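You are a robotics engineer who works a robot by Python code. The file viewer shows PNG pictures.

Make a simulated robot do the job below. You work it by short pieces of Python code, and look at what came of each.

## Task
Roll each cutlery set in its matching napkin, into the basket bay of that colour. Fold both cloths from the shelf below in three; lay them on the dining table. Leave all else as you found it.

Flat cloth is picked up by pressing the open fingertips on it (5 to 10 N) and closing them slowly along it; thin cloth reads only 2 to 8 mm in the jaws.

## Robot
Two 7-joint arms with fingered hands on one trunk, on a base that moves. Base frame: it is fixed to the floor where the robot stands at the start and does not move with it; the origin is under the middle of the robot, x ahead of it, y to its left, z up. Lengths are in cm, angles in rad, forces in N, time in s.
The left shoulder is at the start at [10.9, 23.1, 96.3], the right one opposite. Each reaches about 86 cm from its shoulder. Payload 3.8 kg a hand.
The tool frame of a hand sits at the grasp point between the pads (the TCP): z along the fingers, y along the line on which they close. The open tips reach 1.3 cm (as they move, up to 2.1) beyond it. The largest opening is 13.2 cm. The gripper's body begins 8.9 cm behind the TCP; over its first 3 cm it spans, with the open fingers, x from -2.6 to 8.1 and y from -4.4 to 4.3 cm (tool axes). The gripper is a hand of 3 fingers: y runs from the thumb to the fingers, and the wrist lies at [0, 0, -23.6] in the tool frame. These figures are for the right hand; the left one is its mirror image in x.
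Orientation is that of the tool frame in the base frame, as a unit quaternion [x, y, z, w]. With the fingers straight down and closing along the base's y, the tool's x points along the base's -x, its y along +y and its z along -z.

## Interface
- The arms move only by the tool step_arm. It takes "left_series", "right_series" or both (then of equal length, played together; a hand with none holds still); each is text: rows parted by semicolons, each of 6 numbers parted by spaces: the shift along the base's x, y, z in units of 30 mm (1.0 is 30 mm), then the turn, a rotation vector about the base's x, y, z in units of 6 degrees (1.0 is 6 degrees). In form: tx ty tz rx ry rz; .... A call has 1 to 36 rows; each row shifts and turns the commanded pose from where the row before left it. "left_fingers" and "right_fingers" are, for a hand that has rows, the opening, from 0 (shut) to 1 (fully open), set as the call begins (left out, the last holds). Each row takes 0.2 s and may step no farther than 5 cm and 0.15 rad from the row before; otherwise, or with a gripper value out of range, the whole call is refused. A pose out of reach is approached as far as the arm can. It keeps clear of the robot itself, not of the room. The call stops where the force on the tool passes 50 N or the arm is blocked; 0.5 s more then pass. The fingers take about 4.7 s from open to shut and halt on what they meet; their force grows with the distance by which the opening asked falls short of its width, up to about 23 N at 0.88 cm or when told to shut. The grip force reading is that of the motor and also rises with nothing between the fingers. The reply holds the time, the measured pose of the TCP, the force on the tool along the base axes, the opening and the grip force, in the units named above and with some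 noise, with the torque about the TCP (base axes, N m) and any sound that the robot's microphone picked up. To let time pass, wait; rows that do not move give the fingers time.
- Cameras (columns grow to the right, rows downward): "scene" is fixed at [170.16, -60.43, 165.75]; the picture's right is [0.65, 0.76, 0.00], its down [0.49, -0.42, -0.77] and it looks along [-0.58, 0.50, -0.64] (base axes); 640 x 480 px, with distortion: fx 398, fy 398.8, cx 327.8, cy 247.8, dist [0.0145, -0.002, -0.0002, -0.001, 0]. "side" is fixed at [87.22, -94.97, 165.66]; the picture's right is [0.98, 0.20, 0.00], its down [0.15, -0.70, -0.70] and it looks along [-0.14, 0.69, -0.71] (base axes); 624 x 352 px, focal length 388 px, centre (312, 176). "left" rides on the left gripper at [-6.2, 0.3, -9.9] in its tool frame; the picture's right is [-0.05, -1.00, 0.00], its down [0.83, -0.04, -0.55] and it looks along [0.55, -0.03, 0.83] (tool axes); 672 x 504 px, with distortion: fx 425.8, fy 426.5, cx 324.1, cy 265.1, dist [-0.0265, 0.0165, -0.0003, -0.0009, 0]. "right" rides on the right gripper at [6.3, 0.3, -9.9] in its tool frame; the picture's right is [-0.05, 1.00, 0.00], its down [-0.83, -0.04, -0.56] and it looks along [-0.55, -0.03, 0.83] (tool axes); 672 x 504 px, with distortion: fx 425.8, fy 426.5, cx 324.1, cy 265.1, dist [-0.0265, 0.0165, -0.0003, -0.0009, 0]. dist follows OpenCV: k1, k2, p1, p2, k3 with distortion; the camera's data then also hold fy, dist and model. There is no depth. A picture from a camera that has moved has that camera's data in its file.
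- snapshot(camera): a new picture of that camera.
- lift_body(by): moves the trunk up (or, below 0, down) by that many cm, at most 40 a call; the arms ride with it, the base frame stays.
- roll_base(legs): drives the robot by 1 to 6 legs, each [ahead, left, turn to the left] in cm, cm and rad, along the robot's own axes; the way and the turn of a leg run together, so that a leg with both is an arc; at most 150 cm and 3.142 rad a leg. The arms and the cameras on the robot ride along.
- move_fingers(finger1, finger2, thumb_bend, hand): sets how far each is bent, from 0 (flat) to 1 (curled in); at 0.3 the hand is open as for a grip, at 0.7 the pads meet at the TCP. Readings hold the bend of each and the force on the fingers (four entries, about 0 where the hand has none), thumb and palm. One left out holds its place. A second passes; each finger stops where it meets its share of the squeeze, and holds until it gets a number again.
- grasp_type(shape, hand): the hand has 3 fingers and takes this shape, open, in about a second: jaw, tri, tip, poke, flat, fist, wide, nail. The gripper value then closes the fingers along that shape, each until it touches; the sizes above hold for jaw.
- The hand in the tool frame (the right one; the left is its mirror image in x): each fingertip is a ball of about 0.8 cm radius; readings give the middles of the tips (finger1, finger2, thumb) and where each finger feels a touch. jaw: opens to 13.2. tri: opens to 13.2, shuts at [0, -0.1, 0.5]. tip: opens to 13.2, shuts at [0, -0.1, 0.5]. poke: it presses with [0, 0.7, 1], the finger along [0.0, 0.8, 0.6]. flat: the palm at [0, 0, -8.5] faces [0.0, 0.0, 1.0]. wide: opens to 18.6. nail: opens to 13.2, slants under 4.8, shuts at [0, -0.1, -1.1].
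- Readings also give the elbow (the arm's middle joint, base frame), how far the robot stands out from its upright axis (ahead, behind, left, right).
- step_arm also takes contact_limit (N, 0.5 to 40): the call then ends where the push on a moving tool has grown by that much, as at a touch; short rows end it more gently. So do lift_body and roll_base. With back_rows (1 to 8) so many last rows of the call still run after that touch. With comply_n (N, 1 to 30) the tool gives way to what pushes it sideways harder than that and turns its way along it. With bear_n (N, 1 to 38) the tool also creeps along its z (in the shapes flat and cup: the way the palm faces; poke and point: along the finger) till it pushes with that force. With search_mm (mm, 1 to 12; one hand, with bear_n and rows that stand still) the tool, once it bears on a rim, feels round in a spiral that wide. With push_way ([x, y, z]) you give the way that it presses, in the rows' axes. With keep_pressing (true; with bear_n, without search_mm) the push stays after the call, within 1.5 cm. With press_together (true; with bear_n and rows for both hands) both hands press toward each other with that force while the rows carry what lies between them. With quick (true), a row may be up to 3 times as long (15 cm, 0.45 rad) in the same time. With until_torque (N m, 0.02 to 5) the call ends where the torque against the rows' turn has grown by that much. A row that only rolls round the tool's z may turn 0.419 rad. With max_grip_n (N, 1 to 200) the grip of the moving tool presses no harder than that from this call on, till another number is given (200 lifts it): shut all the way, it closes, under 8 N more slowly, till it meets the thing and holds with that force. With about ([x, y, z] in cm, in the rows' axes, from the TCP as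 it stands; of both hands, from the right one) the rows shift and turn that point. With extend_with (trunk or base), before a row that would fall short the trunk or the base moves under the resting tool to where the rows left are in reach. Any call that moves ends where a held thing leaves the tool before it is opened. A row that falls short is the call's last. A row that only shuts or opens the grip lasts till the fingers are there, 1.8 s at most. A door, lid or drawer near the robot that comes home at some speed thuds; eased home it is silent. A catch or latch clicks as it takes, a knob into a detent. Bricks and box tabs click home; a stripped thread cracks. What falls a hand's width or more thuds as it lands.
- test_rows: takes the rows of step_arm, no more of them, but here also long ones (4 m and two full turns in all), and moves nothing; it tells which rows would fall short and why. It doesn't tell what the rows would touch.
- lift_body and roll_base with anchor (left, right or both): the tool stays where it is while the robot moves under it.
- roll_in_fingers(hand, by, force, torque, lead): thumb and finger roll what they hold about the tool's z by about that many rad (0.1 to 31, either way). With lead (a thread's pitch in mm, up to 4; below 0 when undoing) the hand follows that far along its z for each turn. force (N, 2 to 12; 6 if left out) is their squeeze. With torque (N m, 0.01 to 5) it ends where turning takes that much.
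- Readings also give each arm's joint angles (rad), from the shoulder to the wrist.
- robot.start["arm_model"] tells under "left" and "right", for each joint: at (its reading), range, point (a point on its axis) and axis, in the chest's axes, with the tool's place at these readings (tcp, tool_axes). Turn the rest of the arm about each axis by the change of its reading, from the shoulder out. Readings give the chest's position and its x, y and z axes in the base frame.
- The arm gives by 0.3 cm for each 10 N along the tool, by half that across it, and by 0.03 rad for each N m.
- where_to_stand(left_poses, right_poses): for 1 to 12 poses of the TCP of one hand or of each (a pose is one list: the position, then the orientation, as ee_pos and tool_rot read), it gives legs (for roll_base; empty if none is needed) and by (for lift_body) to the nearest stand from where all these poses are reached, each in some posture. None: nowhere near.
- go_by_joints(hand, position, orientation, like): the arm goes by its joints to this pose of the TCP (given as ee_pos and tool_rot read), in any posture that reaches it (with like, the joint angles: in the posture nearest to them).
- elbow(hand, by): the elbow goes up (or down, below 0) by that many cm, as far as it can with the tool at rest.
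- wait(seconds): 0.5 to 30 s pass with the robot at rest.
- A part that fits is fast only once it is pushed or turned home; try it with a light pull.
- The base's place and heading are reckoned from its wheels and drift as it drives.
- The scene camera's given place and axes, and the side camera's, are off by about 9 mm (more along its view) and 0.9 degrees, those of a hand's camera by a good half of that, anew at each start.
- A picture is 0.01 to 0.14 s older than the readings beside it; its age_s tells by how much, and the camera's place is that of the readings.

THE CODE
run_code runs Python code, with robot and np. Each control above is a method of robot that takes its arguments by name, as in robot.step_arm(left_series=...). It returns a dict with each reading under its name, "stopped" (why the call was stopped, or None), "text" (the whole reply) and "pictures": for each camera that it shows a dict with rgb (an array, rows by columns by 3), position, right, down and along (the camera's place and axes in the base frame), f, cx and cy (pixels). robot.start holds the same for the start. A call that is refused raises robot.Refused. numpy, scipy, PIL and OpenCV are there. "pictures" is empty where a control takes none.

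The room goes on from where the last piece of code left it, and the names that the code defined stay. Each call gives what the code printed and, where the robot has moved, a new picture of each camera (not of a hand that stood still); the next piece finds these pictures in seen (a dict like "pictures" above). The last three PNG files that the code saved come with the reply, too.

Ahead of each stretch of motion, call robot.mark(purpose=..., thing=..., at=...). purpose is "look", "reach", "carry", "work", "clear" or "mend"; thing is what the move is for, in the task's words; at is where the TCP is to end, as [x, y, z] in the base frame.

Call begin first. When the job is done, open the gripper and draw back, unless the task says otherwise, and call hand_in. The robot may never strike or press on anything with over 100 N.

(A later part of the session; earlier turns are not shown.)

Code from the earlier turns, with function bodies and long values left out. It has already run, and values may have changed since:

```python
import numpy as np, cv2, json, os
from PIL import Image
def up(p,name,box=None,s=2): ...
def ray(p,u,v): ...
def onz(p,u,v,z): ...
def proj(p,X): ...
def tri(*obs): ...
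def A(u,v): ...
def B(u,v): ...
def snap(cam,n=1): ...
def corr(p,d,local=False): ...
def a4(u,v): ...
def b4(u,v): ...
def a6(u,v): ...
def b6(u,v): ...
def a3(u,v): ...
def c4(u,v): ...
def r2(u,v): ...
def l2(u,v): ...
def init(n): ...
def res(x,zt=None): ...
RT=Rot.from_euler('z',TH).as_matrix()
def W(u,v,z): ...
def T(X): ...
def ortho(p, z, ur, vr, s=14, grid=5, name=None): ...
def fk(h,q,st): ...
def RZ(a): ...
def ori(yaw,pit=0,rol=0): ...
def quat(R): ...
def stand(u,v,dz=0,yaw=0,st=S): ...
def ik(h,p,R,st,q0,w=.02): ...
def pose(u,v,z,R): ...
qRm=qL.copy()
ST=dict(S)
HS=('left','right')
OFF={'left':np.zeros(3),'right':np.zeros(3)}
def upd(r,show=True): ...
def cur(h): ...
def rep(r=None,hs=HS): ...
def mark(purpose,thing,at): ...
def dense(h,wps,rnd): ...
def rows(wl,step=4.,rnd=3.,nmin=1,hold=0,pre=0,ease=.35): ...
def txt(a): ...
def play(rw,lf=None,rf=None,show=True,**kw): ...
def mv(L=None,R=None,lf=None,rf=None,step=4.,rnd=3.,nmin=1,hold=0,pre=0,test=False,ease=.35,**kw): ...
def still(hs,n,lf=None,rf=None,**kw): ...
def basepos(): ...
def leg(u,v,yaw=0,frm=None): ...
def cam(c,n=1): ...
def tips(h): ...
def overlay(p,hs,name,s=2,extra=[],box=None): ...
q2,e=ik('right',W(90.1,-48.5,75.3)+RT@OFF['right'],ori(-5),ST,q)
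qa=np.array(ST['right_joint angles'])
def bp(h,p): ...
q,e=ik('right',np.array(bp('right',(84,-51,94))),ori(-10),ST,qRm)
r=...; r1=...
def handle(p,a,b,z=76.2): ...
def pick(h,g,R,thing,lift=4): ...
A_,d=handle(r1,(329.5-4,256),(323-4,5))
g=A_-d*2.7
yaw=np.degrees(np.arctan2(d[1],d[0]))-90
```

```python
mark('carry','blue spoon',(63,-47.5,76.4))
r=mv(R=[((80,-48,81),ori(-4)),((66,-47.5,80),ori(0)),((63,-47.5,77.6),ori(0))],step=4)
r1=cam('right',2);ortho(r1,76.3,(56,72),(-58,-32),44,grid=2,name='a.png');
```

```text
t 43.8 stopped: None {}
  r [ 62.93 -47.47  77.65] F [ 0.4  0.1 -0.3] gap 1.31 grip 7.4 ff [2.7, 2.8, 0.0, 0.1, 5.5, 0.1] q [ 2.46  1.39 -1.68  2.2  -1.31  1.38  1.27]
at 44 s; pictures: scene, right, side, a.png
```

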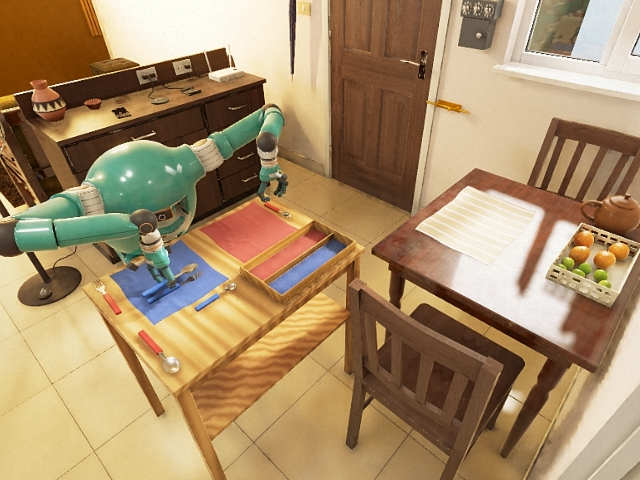

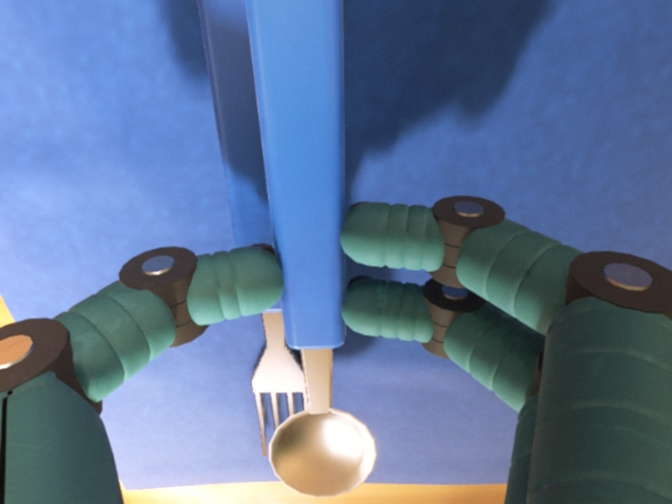

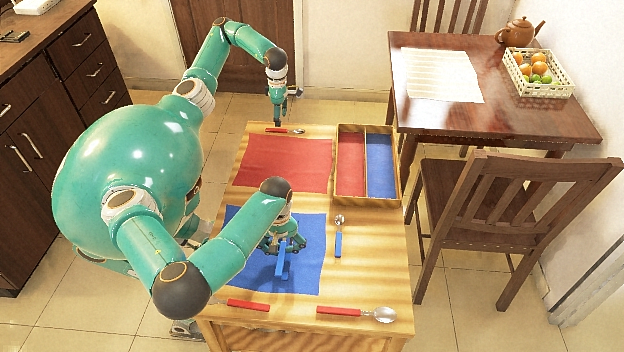

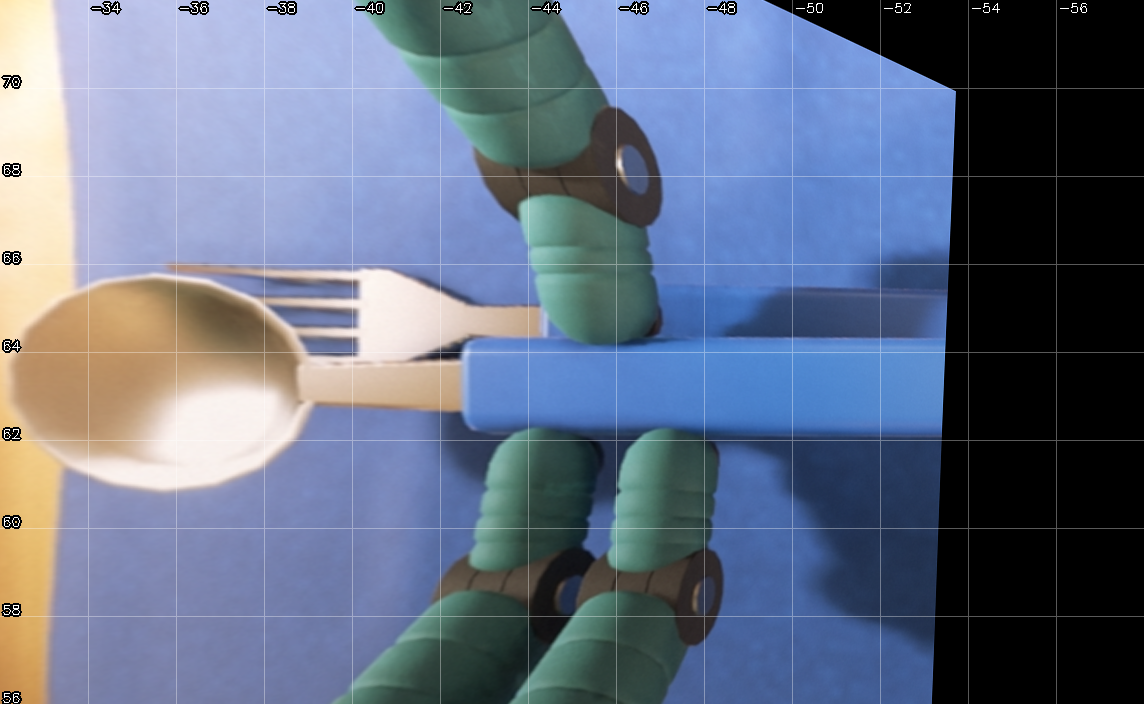

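```python
mark('carry','blue spoon',(62.6,-47.4,76.5))
r=mv(R=[((62.6,-47.4,76.55),ori(0.3))],step=.6,contact_limit=1.5)
mark('clear','blue spoon',(62.6,-47.4,80))
play({'right':np.array([[0,0,0,0,0,0]]*3+[[0,0,.1,0,0,0],[0,0,.4,0,0,0],[0,0,.6,0,0,0]])},rf=.24)
r2_=cam('right',1);ortho(r2_,76.3,(56,72),(-58,-32),44,grid=2,name='a.png')
mark('reach','blue teaspoon',(78.1,-41.3,80))
r=mv(R=[((70,-44,82),ori(0)),((78.1,-41.3,80),ori(0))])
r1=cam('right',2)
```

```text
t 45.2 stopped: stopped in row 3 (right hand): the force on the tool changed by as much as was asked; the commanded pose now lies on the row's line, as far along as the tool got {}
  r [ 62.65 -47.49  76.69] F [ 0.2 -0.1  2.2] gap 1.34 grip 6.7 ff [2.9, 3.1, 0.0, 0.1, 8.0, 0.1] q [ 2.44  1.38 -1.68  2.22 -1.33  1.36  1.29]
t 47.9 stopped: None {}
  r [ 62.66 -47.46  79.94] F [-0.1  0.   0.1] gap 3.18 grip 0.2 ff [0.0, 0.0, 0.0, 0.0, 0.0, 0.1] q [ 2.49  1.4  -1.64  2.2  -1.25  1.43  1.27]
t 49.5 stopped: None {}
  r [ 78.14 -41.27  79.96] F [0.  0.  0.2] gap 3.18 grip 0.0 ff [0.0, 0.0, 0.0, 0.0, 0.1, 0.0] q [ 2.42  0.99 -1.62  1.49 -1.25  1.48  0.97]
at 50 s; pictures: scene, right, side, a.png
```

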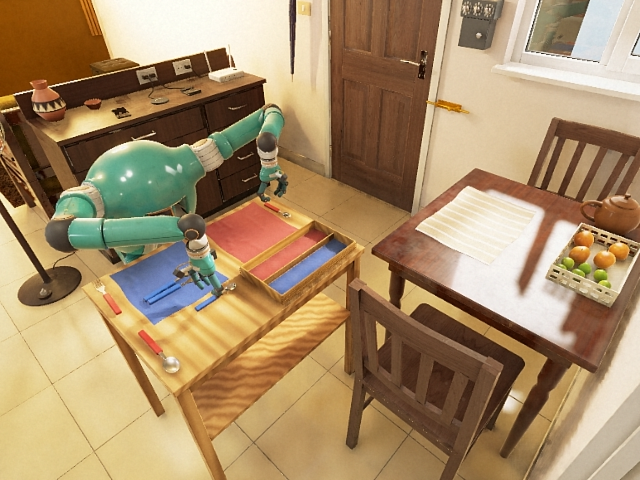

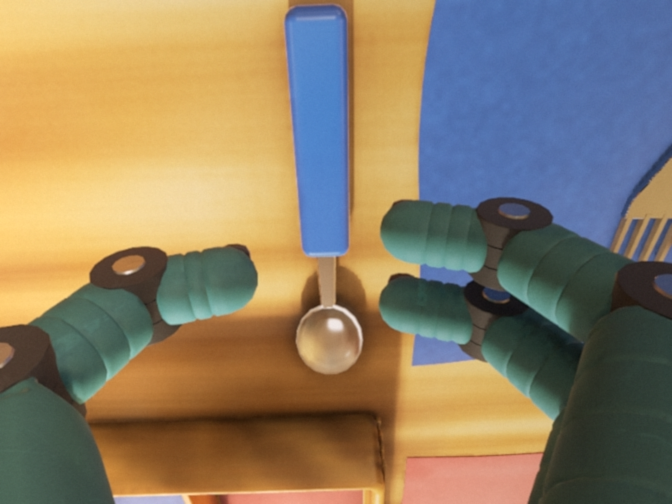

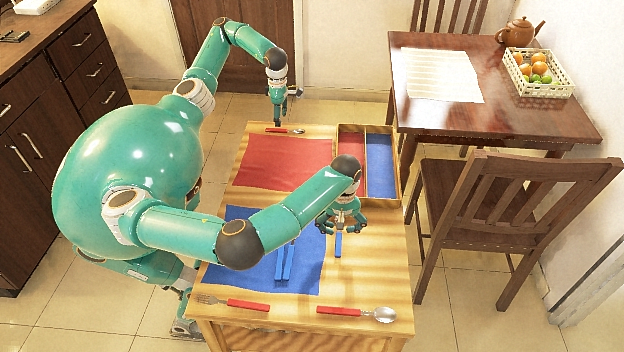

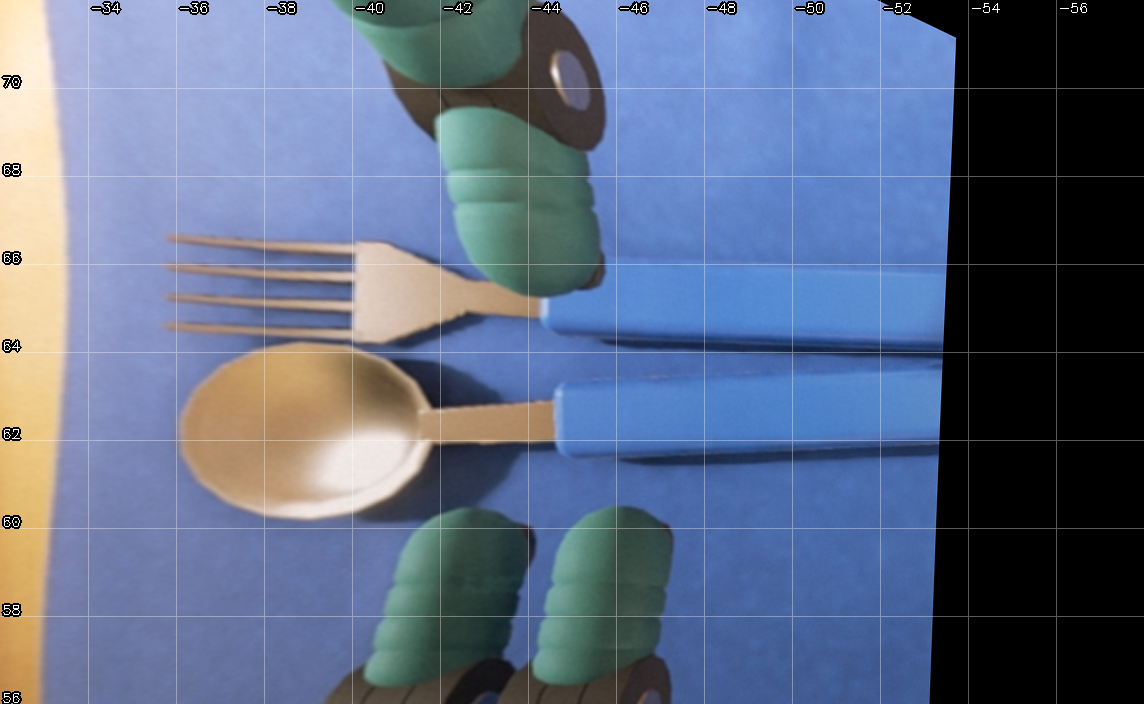

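```python
A_,d=handle(r1,(326-4,255),(316-4,10),76.45)
g=A_-d*2.2;yaw=np.degrees(np.arctan2(d[1],d[0]))-90;print(g,yaw)
zp=pick('right',g,ori(yaw),'blue teaspoon')
ft=np.array(ST['right_fingertips']);oy=(ft[:2,1].mean()+ft[2,1])/2
if ST['right_finger_gap']>1:
    mark('carry','blue teaspoon',(63.85+oy,-47.8,76.7))
    r=mv(R=[((70,-45,81),ori(0)),((63.85+oy,-47.8,79.3),ori(0)),((63.85+oy,-47.8,77.3),ori(0))],step=3.5,rnd=2,show=False)
    r=play({'right':np.array([[0,0,-.07,0,0,0]]*4)},contact_limit=1.)
```

```text
neck end [ 78.15 -38.98  76.45] other [ 78.08 -46.91  76.45] head dir 89.5
[ 78.12661694 -41.18388929  76.45      ] -0.5101771864331823
t 51.7 stopped: stopped in row 4 (right hand): the force on the tool changed by as much as was asked; the commanded pose now lies on the row's line, as far along as the tool got {}
  r [ 78.13 -41.22  75.52] F [-0.1 -0.1  0.8] gap 3.22 grip 0.2 ff [0.6, 0.3, 0.1, 0.0, 0.1, 0.0] q [ 2.36  0.98 -1.67  1.52 -1.29  1.39  1.  ]
t 54.3 stopped: None {}
  r [ 78.08 -41.21  75.47] F [-1.  -0.6  3.4] gap 1.33 grip 7.0 ff [4.2, 4.2, 0.0, 0.0, 6.0, 0.0] q [ 2.36  0.98 -1.67  1.52 -1.3   1.39  1.  ]
t 55.7 stopped: None {}
  r [ 78.06 -41.2   79.42] F [ 0.3  0.2 -0.2] gap 1.3 grip 7.0 ff [2.8, 2.8, 0.0, 0.0, 5.5, 0.0] q [ 2.41  0.99 -1.64  1.5  -1.26  1.46  0.99]
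[[1.18, 1.32, -1.14], [-1.23, 1.26, -1.02], [0.04, -1.79, -1.21]]
t 59.2 stopped: stopped in row 4 (right hand): the force on the tool changed by as much as was asked; the commanded pose now lies on the row's line, as far along as the tool got {}
  r [ 63.63 -47.81  76.71] F [ 0.1 -0.1  0.9] gap 1.3 grip 6.5 ff [3.2, 3.1, 0.1, 0.0, 6.7, 0.0] q [ 2.4   1.39 -1.64  2.18 -1.33  1.38  1.25]
at 59 s; pictures: scene, right, side
```

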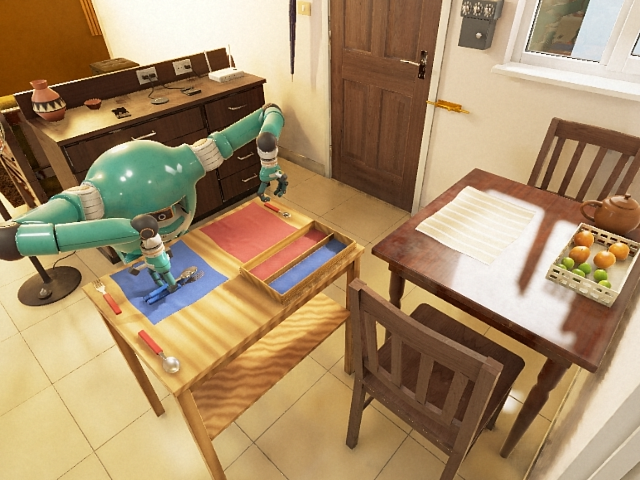

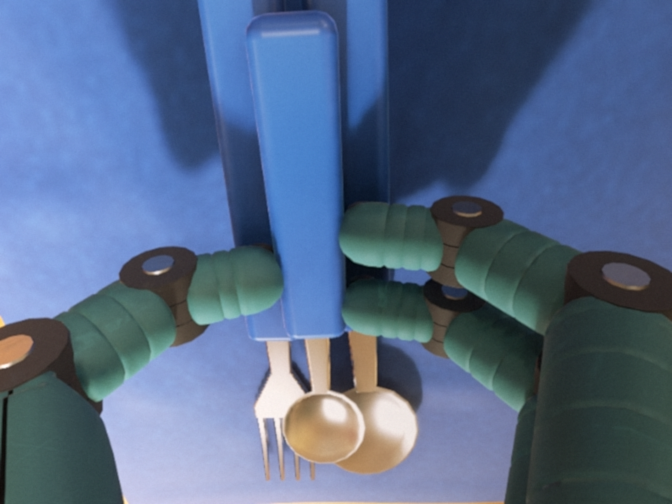

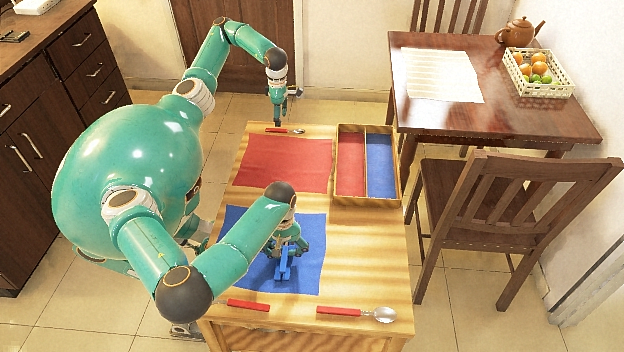

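```python
def release(h,thing,f=.24):
    p,R=cur(h);mark('clear',thing,p+[0,0,3.3])
    return play({h:np.array([[0,0,.05,0,0,0],[0,0,0,0,0,0],[0,0,0,0,0,0],[0,0,.05,0,0,0],[0,0,.4,0,0,0],[0,0,.6,0,0,0]])},**{('lf' if h=='left' else 'rf'):f},show=False)
release('right','blue teaspoon')
mark('reach','red fork',(54.7,-62.55,80))
r=mv(R=[((60,-54,83),ori(35)),((54.7,-62.55,80),ori(86))],step=4.4)
r1=cam('right',2);ortho(cam('scene',2),76.6,(50,85),(-65,-28),26,name='a.png');
```

```text
t 64.1 stopped: None {}
  r [ 54.65 -62.48  79.89] F [-0.2  0.2 -0.1] gap 3.06 grip 0.0 ff [0.0, 0.0, 0.0, 0.0, 0.1, 0.1] q [ 2.29  2.03 -1.46  2.43 -1.25  1.53 -0.62]
at 64 s; pictures: scene, right, side, a.png
```

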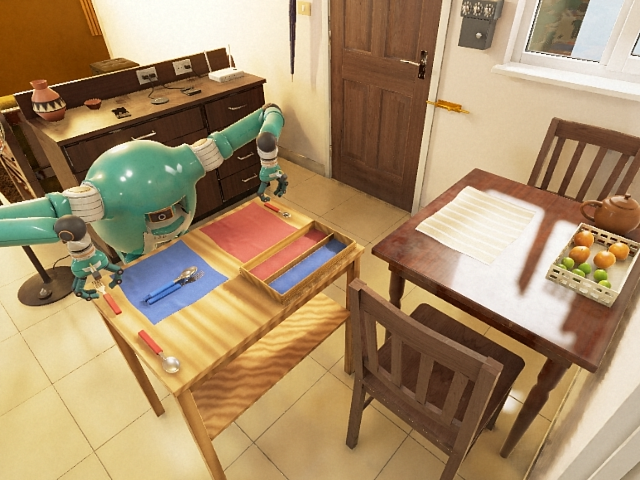

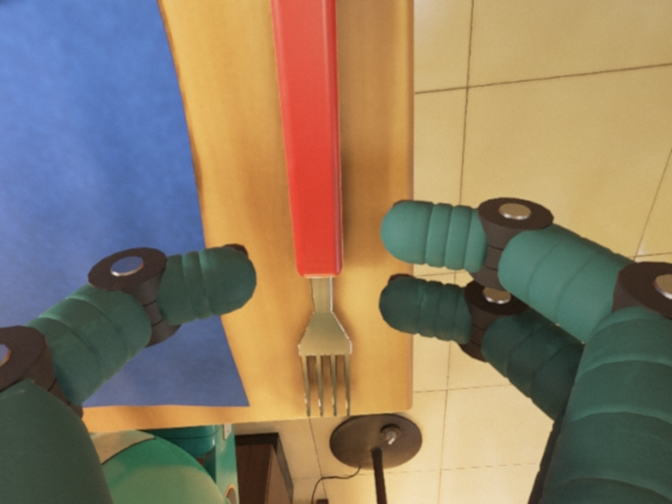

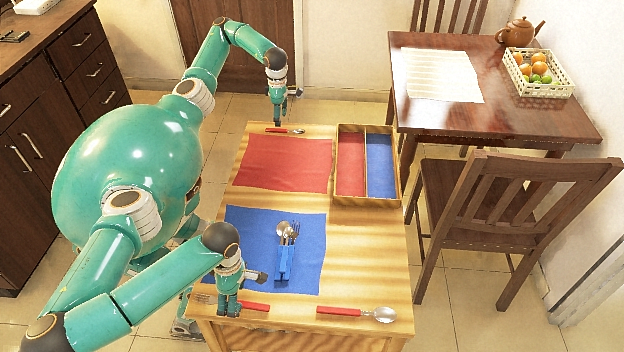

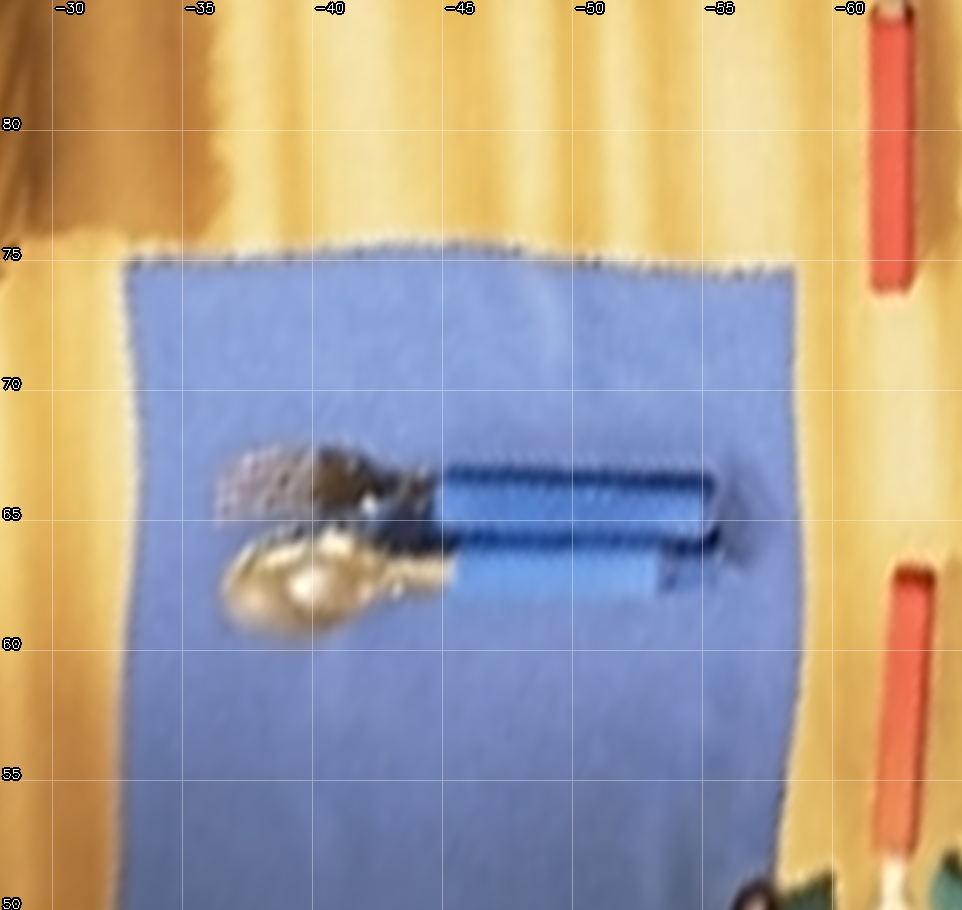

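```python
A_,d=handle(r1,(319.5-4,275),(304-4,5),76.45)
g=A_-d*2.7;yaw=(np.degrees(np.arctan2(d[1],d[0]))-90+180)%360-180;print(g,yaw)
zp=pick('right',g,ori(yaw),'red fork')
def offy(h):
    ft=np.array(ST[h+'_fingertips']);return (ft[:2,1].mean()+ft[2,1])/2
if ST['right_finger_gap']>1:
    u=64.8+offy('right')
    mark('carry','red fork',(u,-13.3,75.5))
    r=mv(R=[((59,-52,84),ori(55)),((63,-25,84),ori(8)),((u,-13.3,80),ori(0)),((u,-13.3,76.1),ori(0))],step=4.4,show=False)
    r=play({'right':np.array([[0,0,-.08,0,0,0]]*5)},contact_limit=1.2)
```

```text
neck end [ 51.66 -61.99  76.45] other [ 60.53 -62.66  76.45] head dir 175.7
[ 54.35147445 -62.19132822  76.45      ] 85.70149021472923
t 66.3 stopped: stopped in row 3 (right hand): the force on the tool changed by as much as was asked; the commanded pose now lies on the row's line, as far along as the tool got {}
  r [ 54.37 -62.18  75.58] F [-0.1  0.1  1.3] gap 3.1 grip 0.0 ff [0.0, 0.3, 0.0, 0.0, 0.6, 0.0] q [ 2.18  2.   -1.52  2.48 -1.38  1.42 -0.57]
t 69.0 stopped: None {}
  r [ 54.35 -62.2   75.55] F [ 0.2 -0.1  1.1] gap 1.36 grip 6.9 ff [3.6, 3.1, 0.0, 0.0, 5.9, 0.0] q [ 2.18  2.   -1.52  2.48 -1.38  1.42 -0.56]
t 70.4 stopped: None {}
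  r [ 54.34 -62.17  79.52] F [-0.1  0.2 -0.1] gap 1.34 grip 6.6 ff [3.0, 2.9, 0.1, 0.0, 5.8, 0.1] q [ 2.24  2.02 -1.42  2.45 -1.26  1.53 -0.58]
[[1.18, 1.3, -1.1], [-1.21, 1.38, -1.1], [0.04, -1.73, -1.31]]
t 76.0 stopped: stopped in row 4 (right hand): the force on the tool changed by as much as was asked; the commanded pose now lies on the row's line, as far along as the tool got {}
  r [ 64.72 -13.34  75.51] F [-0.1 -0.1  0.4] gap 1.38 grip 6.8 ff [3.0, 3.2, 0.0, 0.0, 6.2, 0.0] q [ 2.48  0.31 -1.57  1.35 -1.26  1.38  1.51]
at 76 s; pictures: scene, right, side
```

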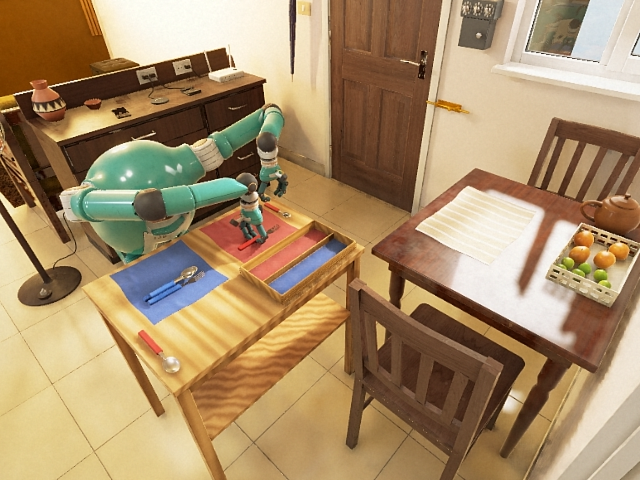

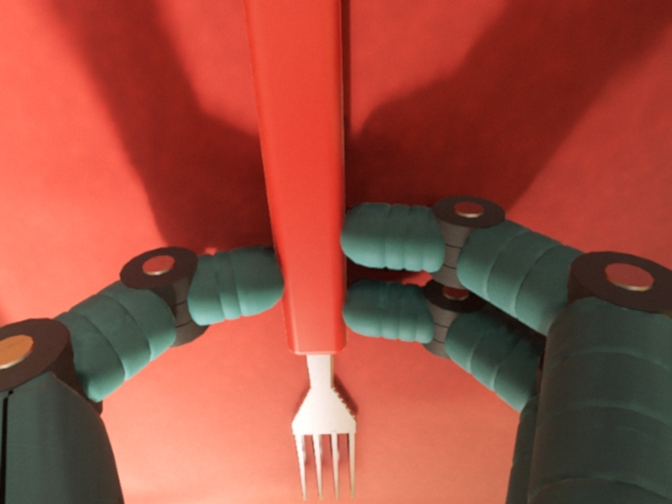

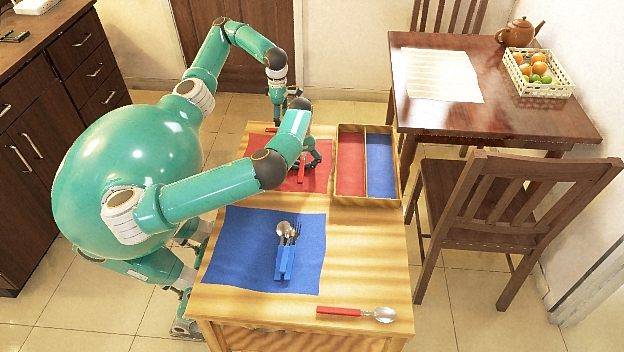

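```python
release('right','red fork')
mark('reach','red spoon',(81.5,-62.0,80))
r=mv(R=[((67,-22,85),ori(-10)),((79,-56,85),ori(-80)),((81.5,-62.0,80),ori(-90))],step=4.7)
r1=cam('right',2);l1=cam('left',2);up(l1,'a.png',None,1)
```

```text
t 81.6 stopped: None {}
  r [ 81.5  -61.99  79.97] F [ 0.1 -0.   0.2] gap 3.07 grip 0.1 ff [0.0, 0.1, 0.0, 0.1, 0.1, 0.0] q [ 2.39  1.3  -1.75  1.32 -1.24  1.5   2.04]
at 82 s; pictures: scene, right, side, a.png
```

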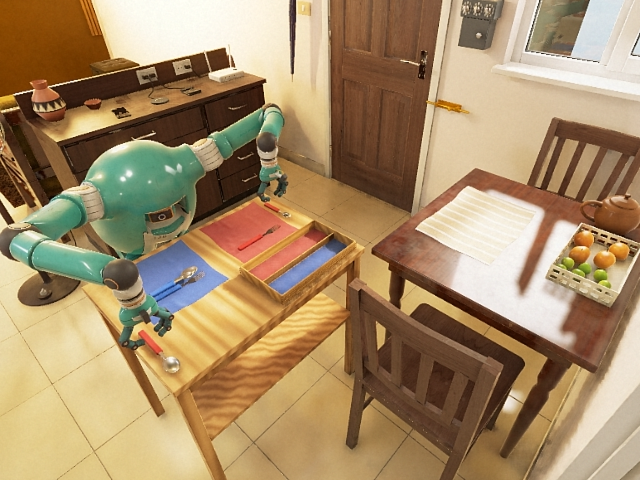

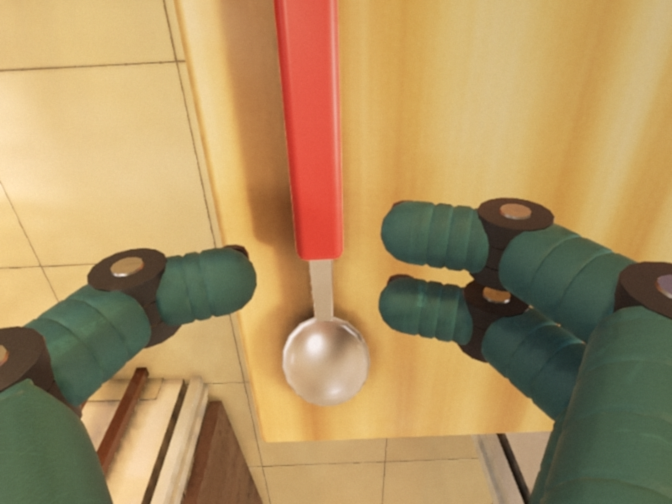

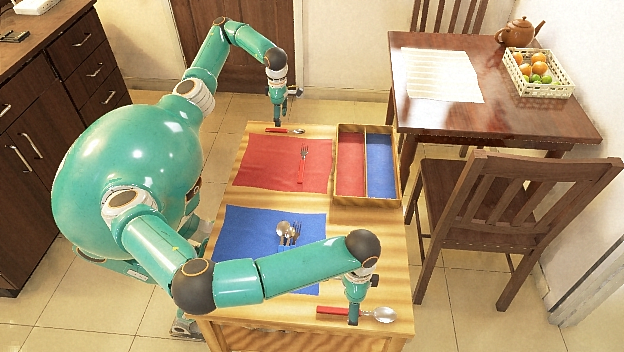

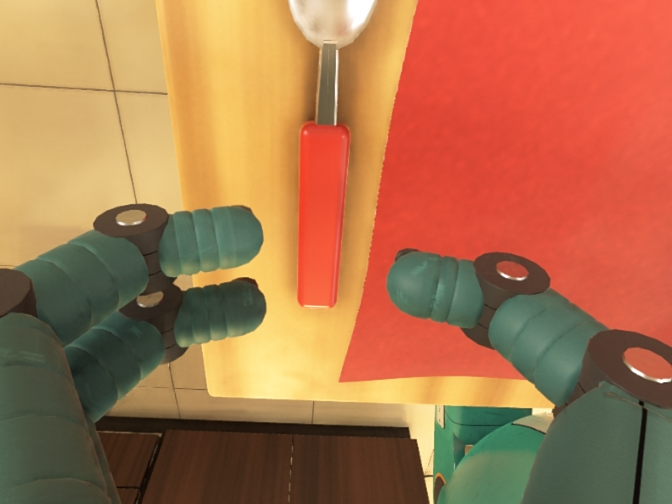

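```python
A_,d=handle(r1,(320-4,258),(306-4,5),76.45)
g=A_-d*2.7;yaw=(np.degrees(np.arctan2(d[1],d[0]))-90+180)%360-180;print(g,yaw)
zp=pick('right',g,ori(yaw),'red spoon')
if ST['right_finger_gap']>1:
    u=62.95+offy('right')
    mark('carry','red spoon',(u,-13.3,76.9))
    r=mv(R=[((76,-52,84),ori(-65)),((65,-25,84),ori(-8)),((u,-13.3,80.5),ori(0)),((u,-13.3,76.95),ori(0))],step=4.4)
    r1=cam('right',2);ortho(r1,76.6,(56,72),(-24,2),44,grid=2,name='a.png');
```

```text
neck end [ 83.92 -62.13  76.45] other [ 75.73 -62.08  76.45] head dir -0.4
[ 81.22440452 -62.11554968  76.45      ] -90.39802371251292
t 83.8 stopped: stopped in row 4 (right hand): the force on the tool changed by as much as was asked; the commanded pose now lies on the row's line, as far along as the tool got {}
  r [ 81.21 -62.11  75.51] F [-0.1 -1.1  2.2] gap 3.14 grip 0.0 ff [0.4, 0.3, 0.0, 0.1, 1.2, 0.0] q [ 2.34  1.31 -1.8   1.37 -1.25  1.39  2.07]
t 86.3 stopped: None {}
  r [ 81.24 -62.04  75.47] F [-0.6  0.8  2.6] gap 1.38 grip 7.5 ff [4.1, 4.3, 0.0, 0.0, 5.8, 0.0] q [ 2.34  1.3  -1.8   1.37 -1.25  1.39  2.07]
t 87.8 stopped: None {}
  r [ 81.2  -62.16  79.33] F [-0.2 -0.3 -0.2] gap 1.33 grip 6.1 ff [2.7, 2.7, 0.0, 0.0, 5.5, 0.1] q [ 2.4   1.31 -1.77  1.35 -1.24  1.47  2.06]
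[[1.26, 1.38, -1.1], [-1.29, 1.31, -1.14], [-0.01, -1.76, -1.19]]
t 92.3 stopped: None {}
  r [ 62.7  -13.22  76.93] F [-0.1 -0.2 -0.1] gap 1.3 grip 7.1 ff [3.0, 3.1, 0.0, 0.0, 6.1, 0.0] q [ 2.51  0.31 -1.56  1.4  -1.24  1.4   1.57]
at 92 s; pictures: scene, right, side, a.png
```

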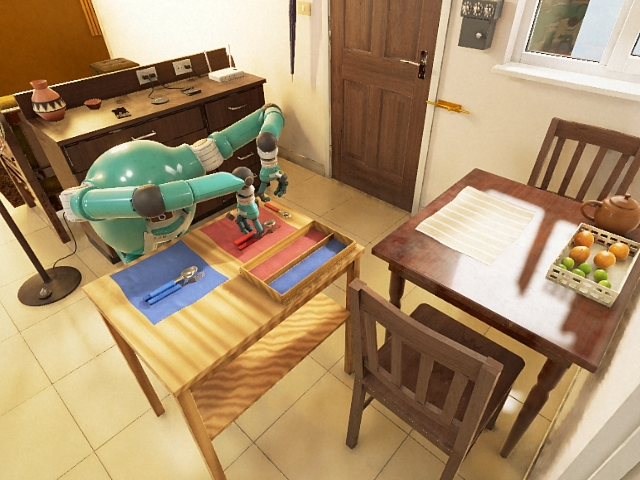

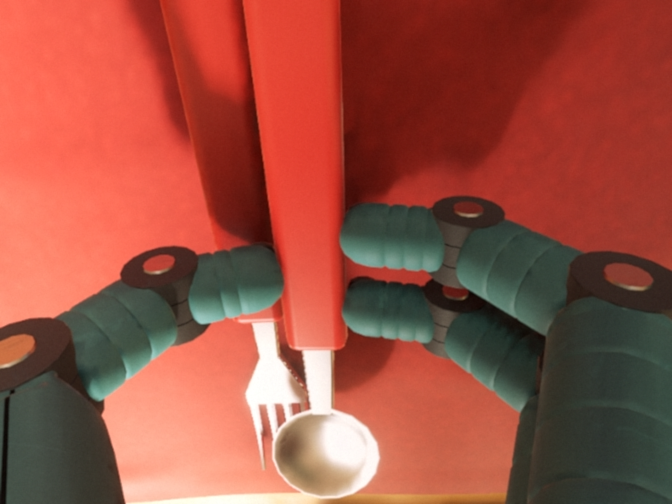

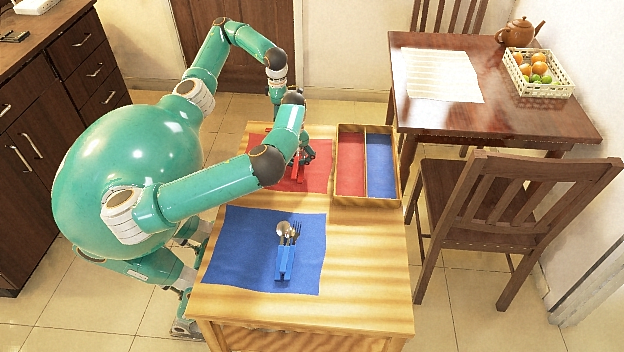

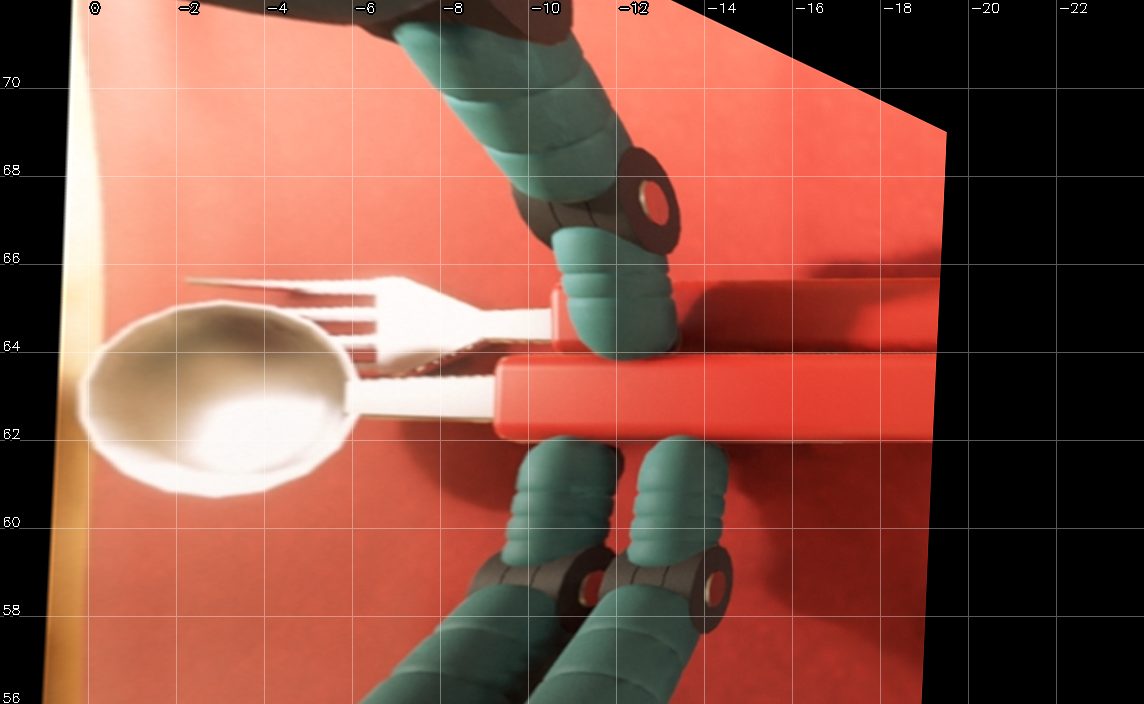

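```python
release('right','red spoon',.2)
r2_=cam('right',1);ortho(r2_,76.6,(56,72),(-24,2),44,grid=2,name='a.png')
mark('reach','blue napkin',(71,-52.5,86))
r=mv(R=[((64,-22,85),ori(0)),((70,-52.5,86),ori(0))],step=4.7,rf=.34)
l1=cam('left',1)
A_,d=handle(l1,(324.5+3,126),(317+3,304),76.45)
g=A_-d*2.2;yaw=(np.degrees(np.arctan2(d[1],d[0]))-90+180)%360-180;print(g,yaw)
zp=pick('left',g,ori(yaw),'red teaspoon')
```

```text
t 96.9 stopped: None {}
  r [ 69.94 -52.59  86.02] F [-0.3 -0.1  0.1] gap 4.35 grip 0.1 ff [0.1, 0.0, 0.0, 0.0, 0.1, 0.0] q [ 2.45  1.42 -1.5   1.86 -1.21  1.64  0.97]
neck end [57.58  4.25 76.45] other [49.8   4.1  76.45] head dir 1.1
[55.37999595  4.20890145 76.45      ] -88.87192516835897
t 99.4 stopped: stopped in row 4 (left hand): the force on the tool changed by as much as was asked; the commanded pose now lies on the row's line, as far along as the tool got {}
  l [55.38  4.19 75.45] F [-0.1  0.   1.5] gap 3.25 grip 0.0 ff [0.1, 0.0, 0.0, 0.0, 0.0, 0.1] q [ 2.28  2.03 -1.64  2.44 -1.39  1.42 -0.68]
t 101.9 stopped: None {}
  l [55.38  4.17 75.43] F [0.2 0.3 2.6] gap 1.31 grip 6.8 ff [4.1, 3.7, 0.0, 0.0, 6.9, 0.1] q [ 2.28  2.03 -1.64  2.44 -1.4   1.42 -0.66]
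t 103.3 stopped: None {}
  l [55.38  4.19 79.33] F [-0.2  0.2 -0.2] gap 1.31 grip 7.0 ff [3.3, 3.4, 0.0, 0.0, 6.5, 0.0] q [ 2.34  2.04 -1.54  2.41 -1.28  1.53 -0.68]
[[-1.23, 1.33, -1.06], [1.23, 1.34, -1.09], [-0.01, -1.77, -1.24]]
at 103 s; pictures: scene, right, left, side, a.png
```

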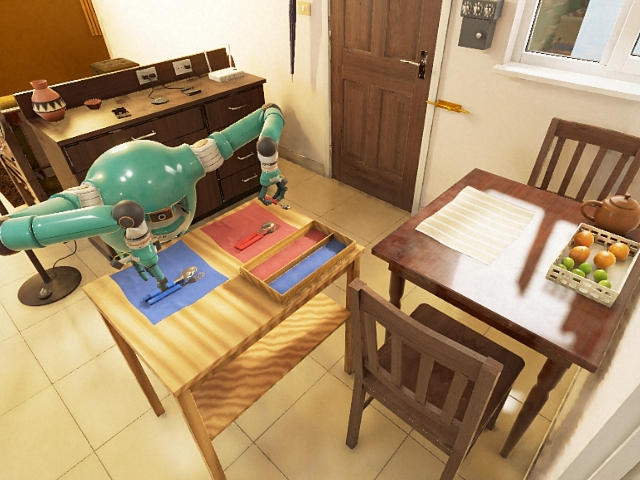

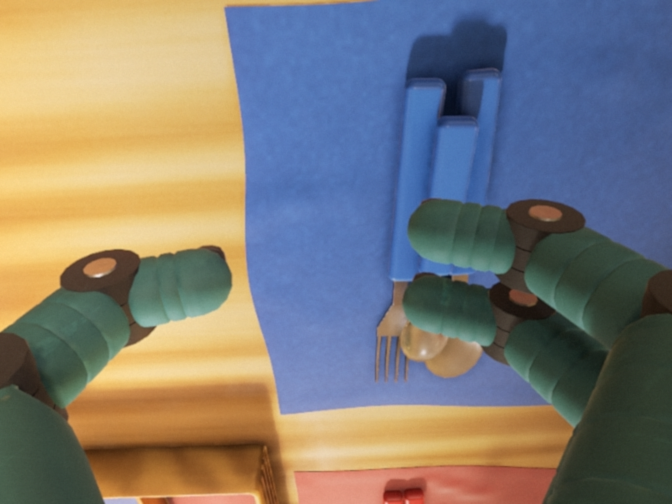

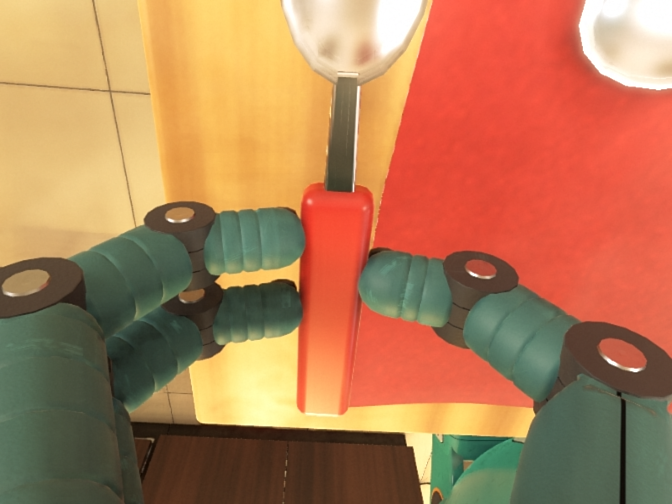

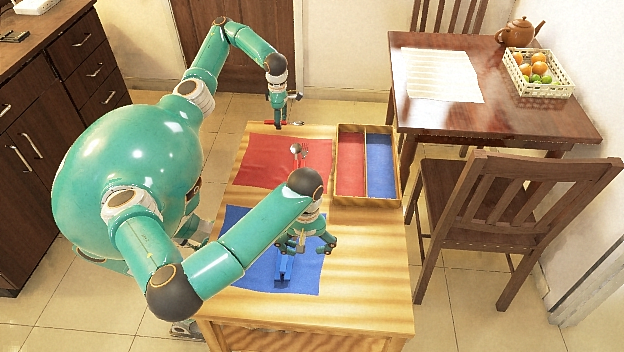

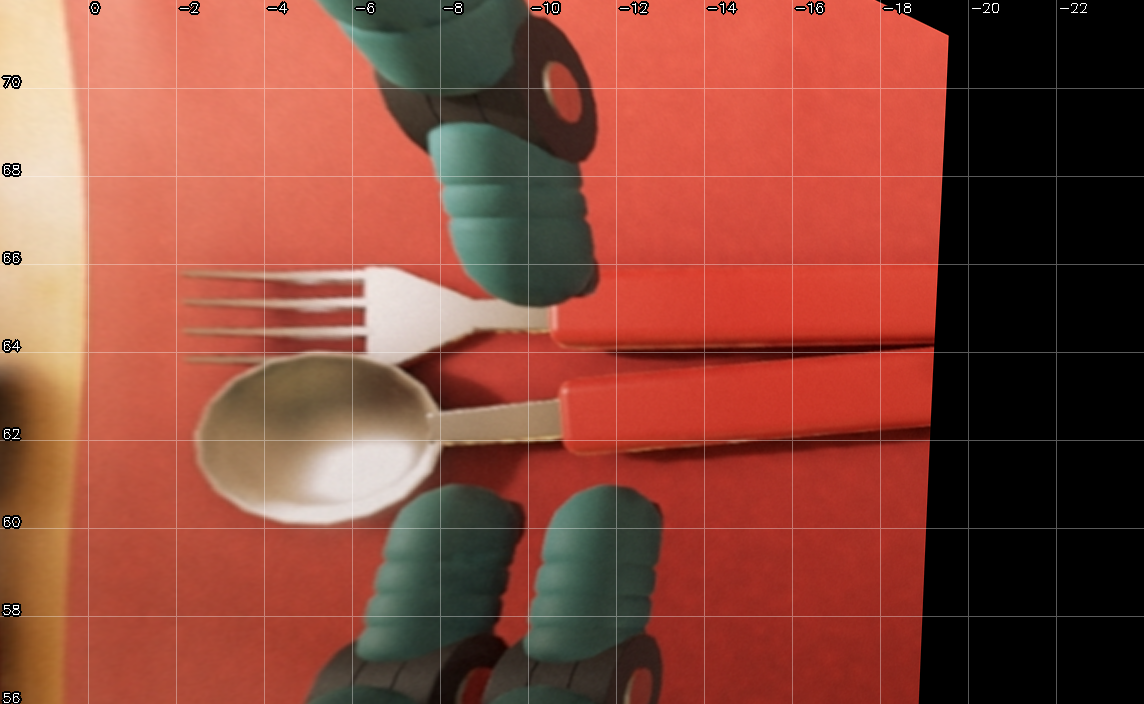

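```python
u=63.88+offy('left')
mark('carry','red teaspoon',(u,-13.5,76.7))
r=mv(L=[((60,-5,81.5),ori(-35)),((u,-13.5,79.8),ori(2)),((u,-13.5,77.2),ori(2))],step=4,rnd=2,show=False)
r=play({'left':np.array([[0,0,-.07,0,0,0]]*4)},contact_limit=1.)
```

```text
t 109.0 stopped: stopped in row 4 (left hand): the force on the tool changed by as much as was asked; the commanded pose now lies on the row's line, as far along as the tool got {}
  l [ 63.67 -13.5   76.51] F [-0.4  0.2  1. ] gap 1.31 grip 6.7 ff [4.0, 3.4, 0.0, 0.0, 6.8, 0.0] q [ 2.37  1.32 -1.6   2.18 -1.34  1.39  1.37]
at 109 s; pictures: scene, left, side
```

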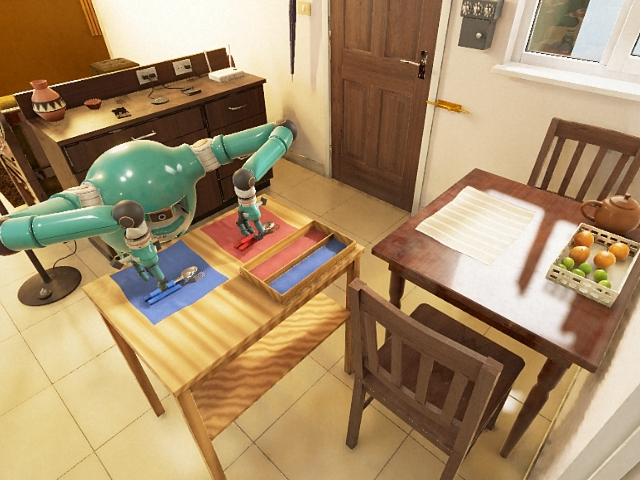

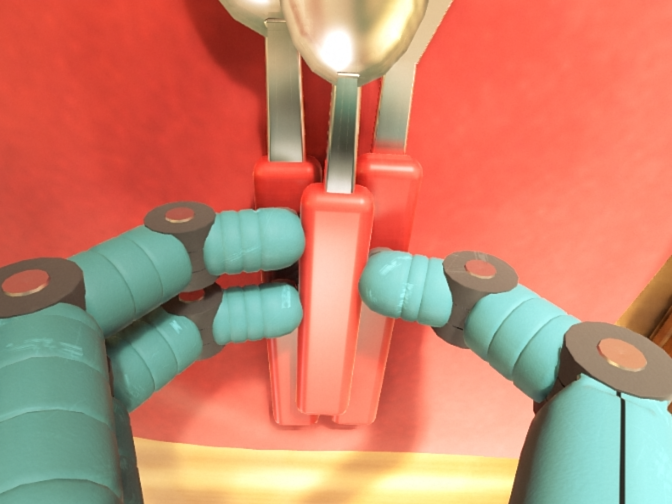

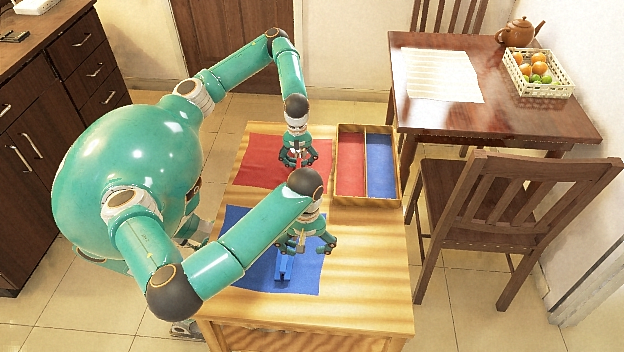

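```python
release('left','red teaspoon')
mark('reach','blue napkin',(71,-38,80))
r=mv(L=[((65,-22,85),ori(0)),((69,-36,86),ori(0))],step=4.7,show=False)
for h in HS: upd(robot.grasp_type(shape='jaw',hand=h),False)
r=mv(L=[((71,-38,80),ori(0))],R=[((70.7,-52.8,80),ori(0))],lf=.31,rf=.31,nmin=15,max_grip_n=200)
for h in HS:print(ST[h+'_fingertips'],ST[h+'_bend'])
l1=cam('left',1);r1=cam('right',1)
a=ortho(l1,75.45,(58,78),(-60,-30),34,grid=2);b=ortho(r1,75.45,(58,78),(-60,-30),34,grid=2);Image.fromarray(np.vstack([a,b])).save('a.png')
```

```text
t 118.0 stopped: None {}
  l [ 71.04 -37.99  79.98] F [0.  0.1 0.1] gap 4.06 grip 0.0 ff [0.0, 0.0, 0.0, 0.0, 0.0, 0.0] q [ 2.48  0.53 -1.55  1.36 -1.23  1.48  1.34]
  r [ 70.7  -52.77  79.96] F [-0.1  0.2  0.1] gap 4.06 grip 0.1 ff [0.1, 0.0, 0.0, 0.0, 0.0, 0.1] q [ 2.33  1.41 -1.53  1.89 -1.3   1.52  0.97]
[[-1.15, 2.85, 0.55], [1.19, 2.82, 0.5], [-0.06, -2.91, 0.42]] [0.58, 0.58, 0.57]
[[1.23, 2.82, 0.55], [-1.23, 2.82, 0.52], [-0.04, -2.89, 0.35]] [0.58, 0.58, 0.58]
at 118 s; pictures: scene, right, left, side, a.png
```

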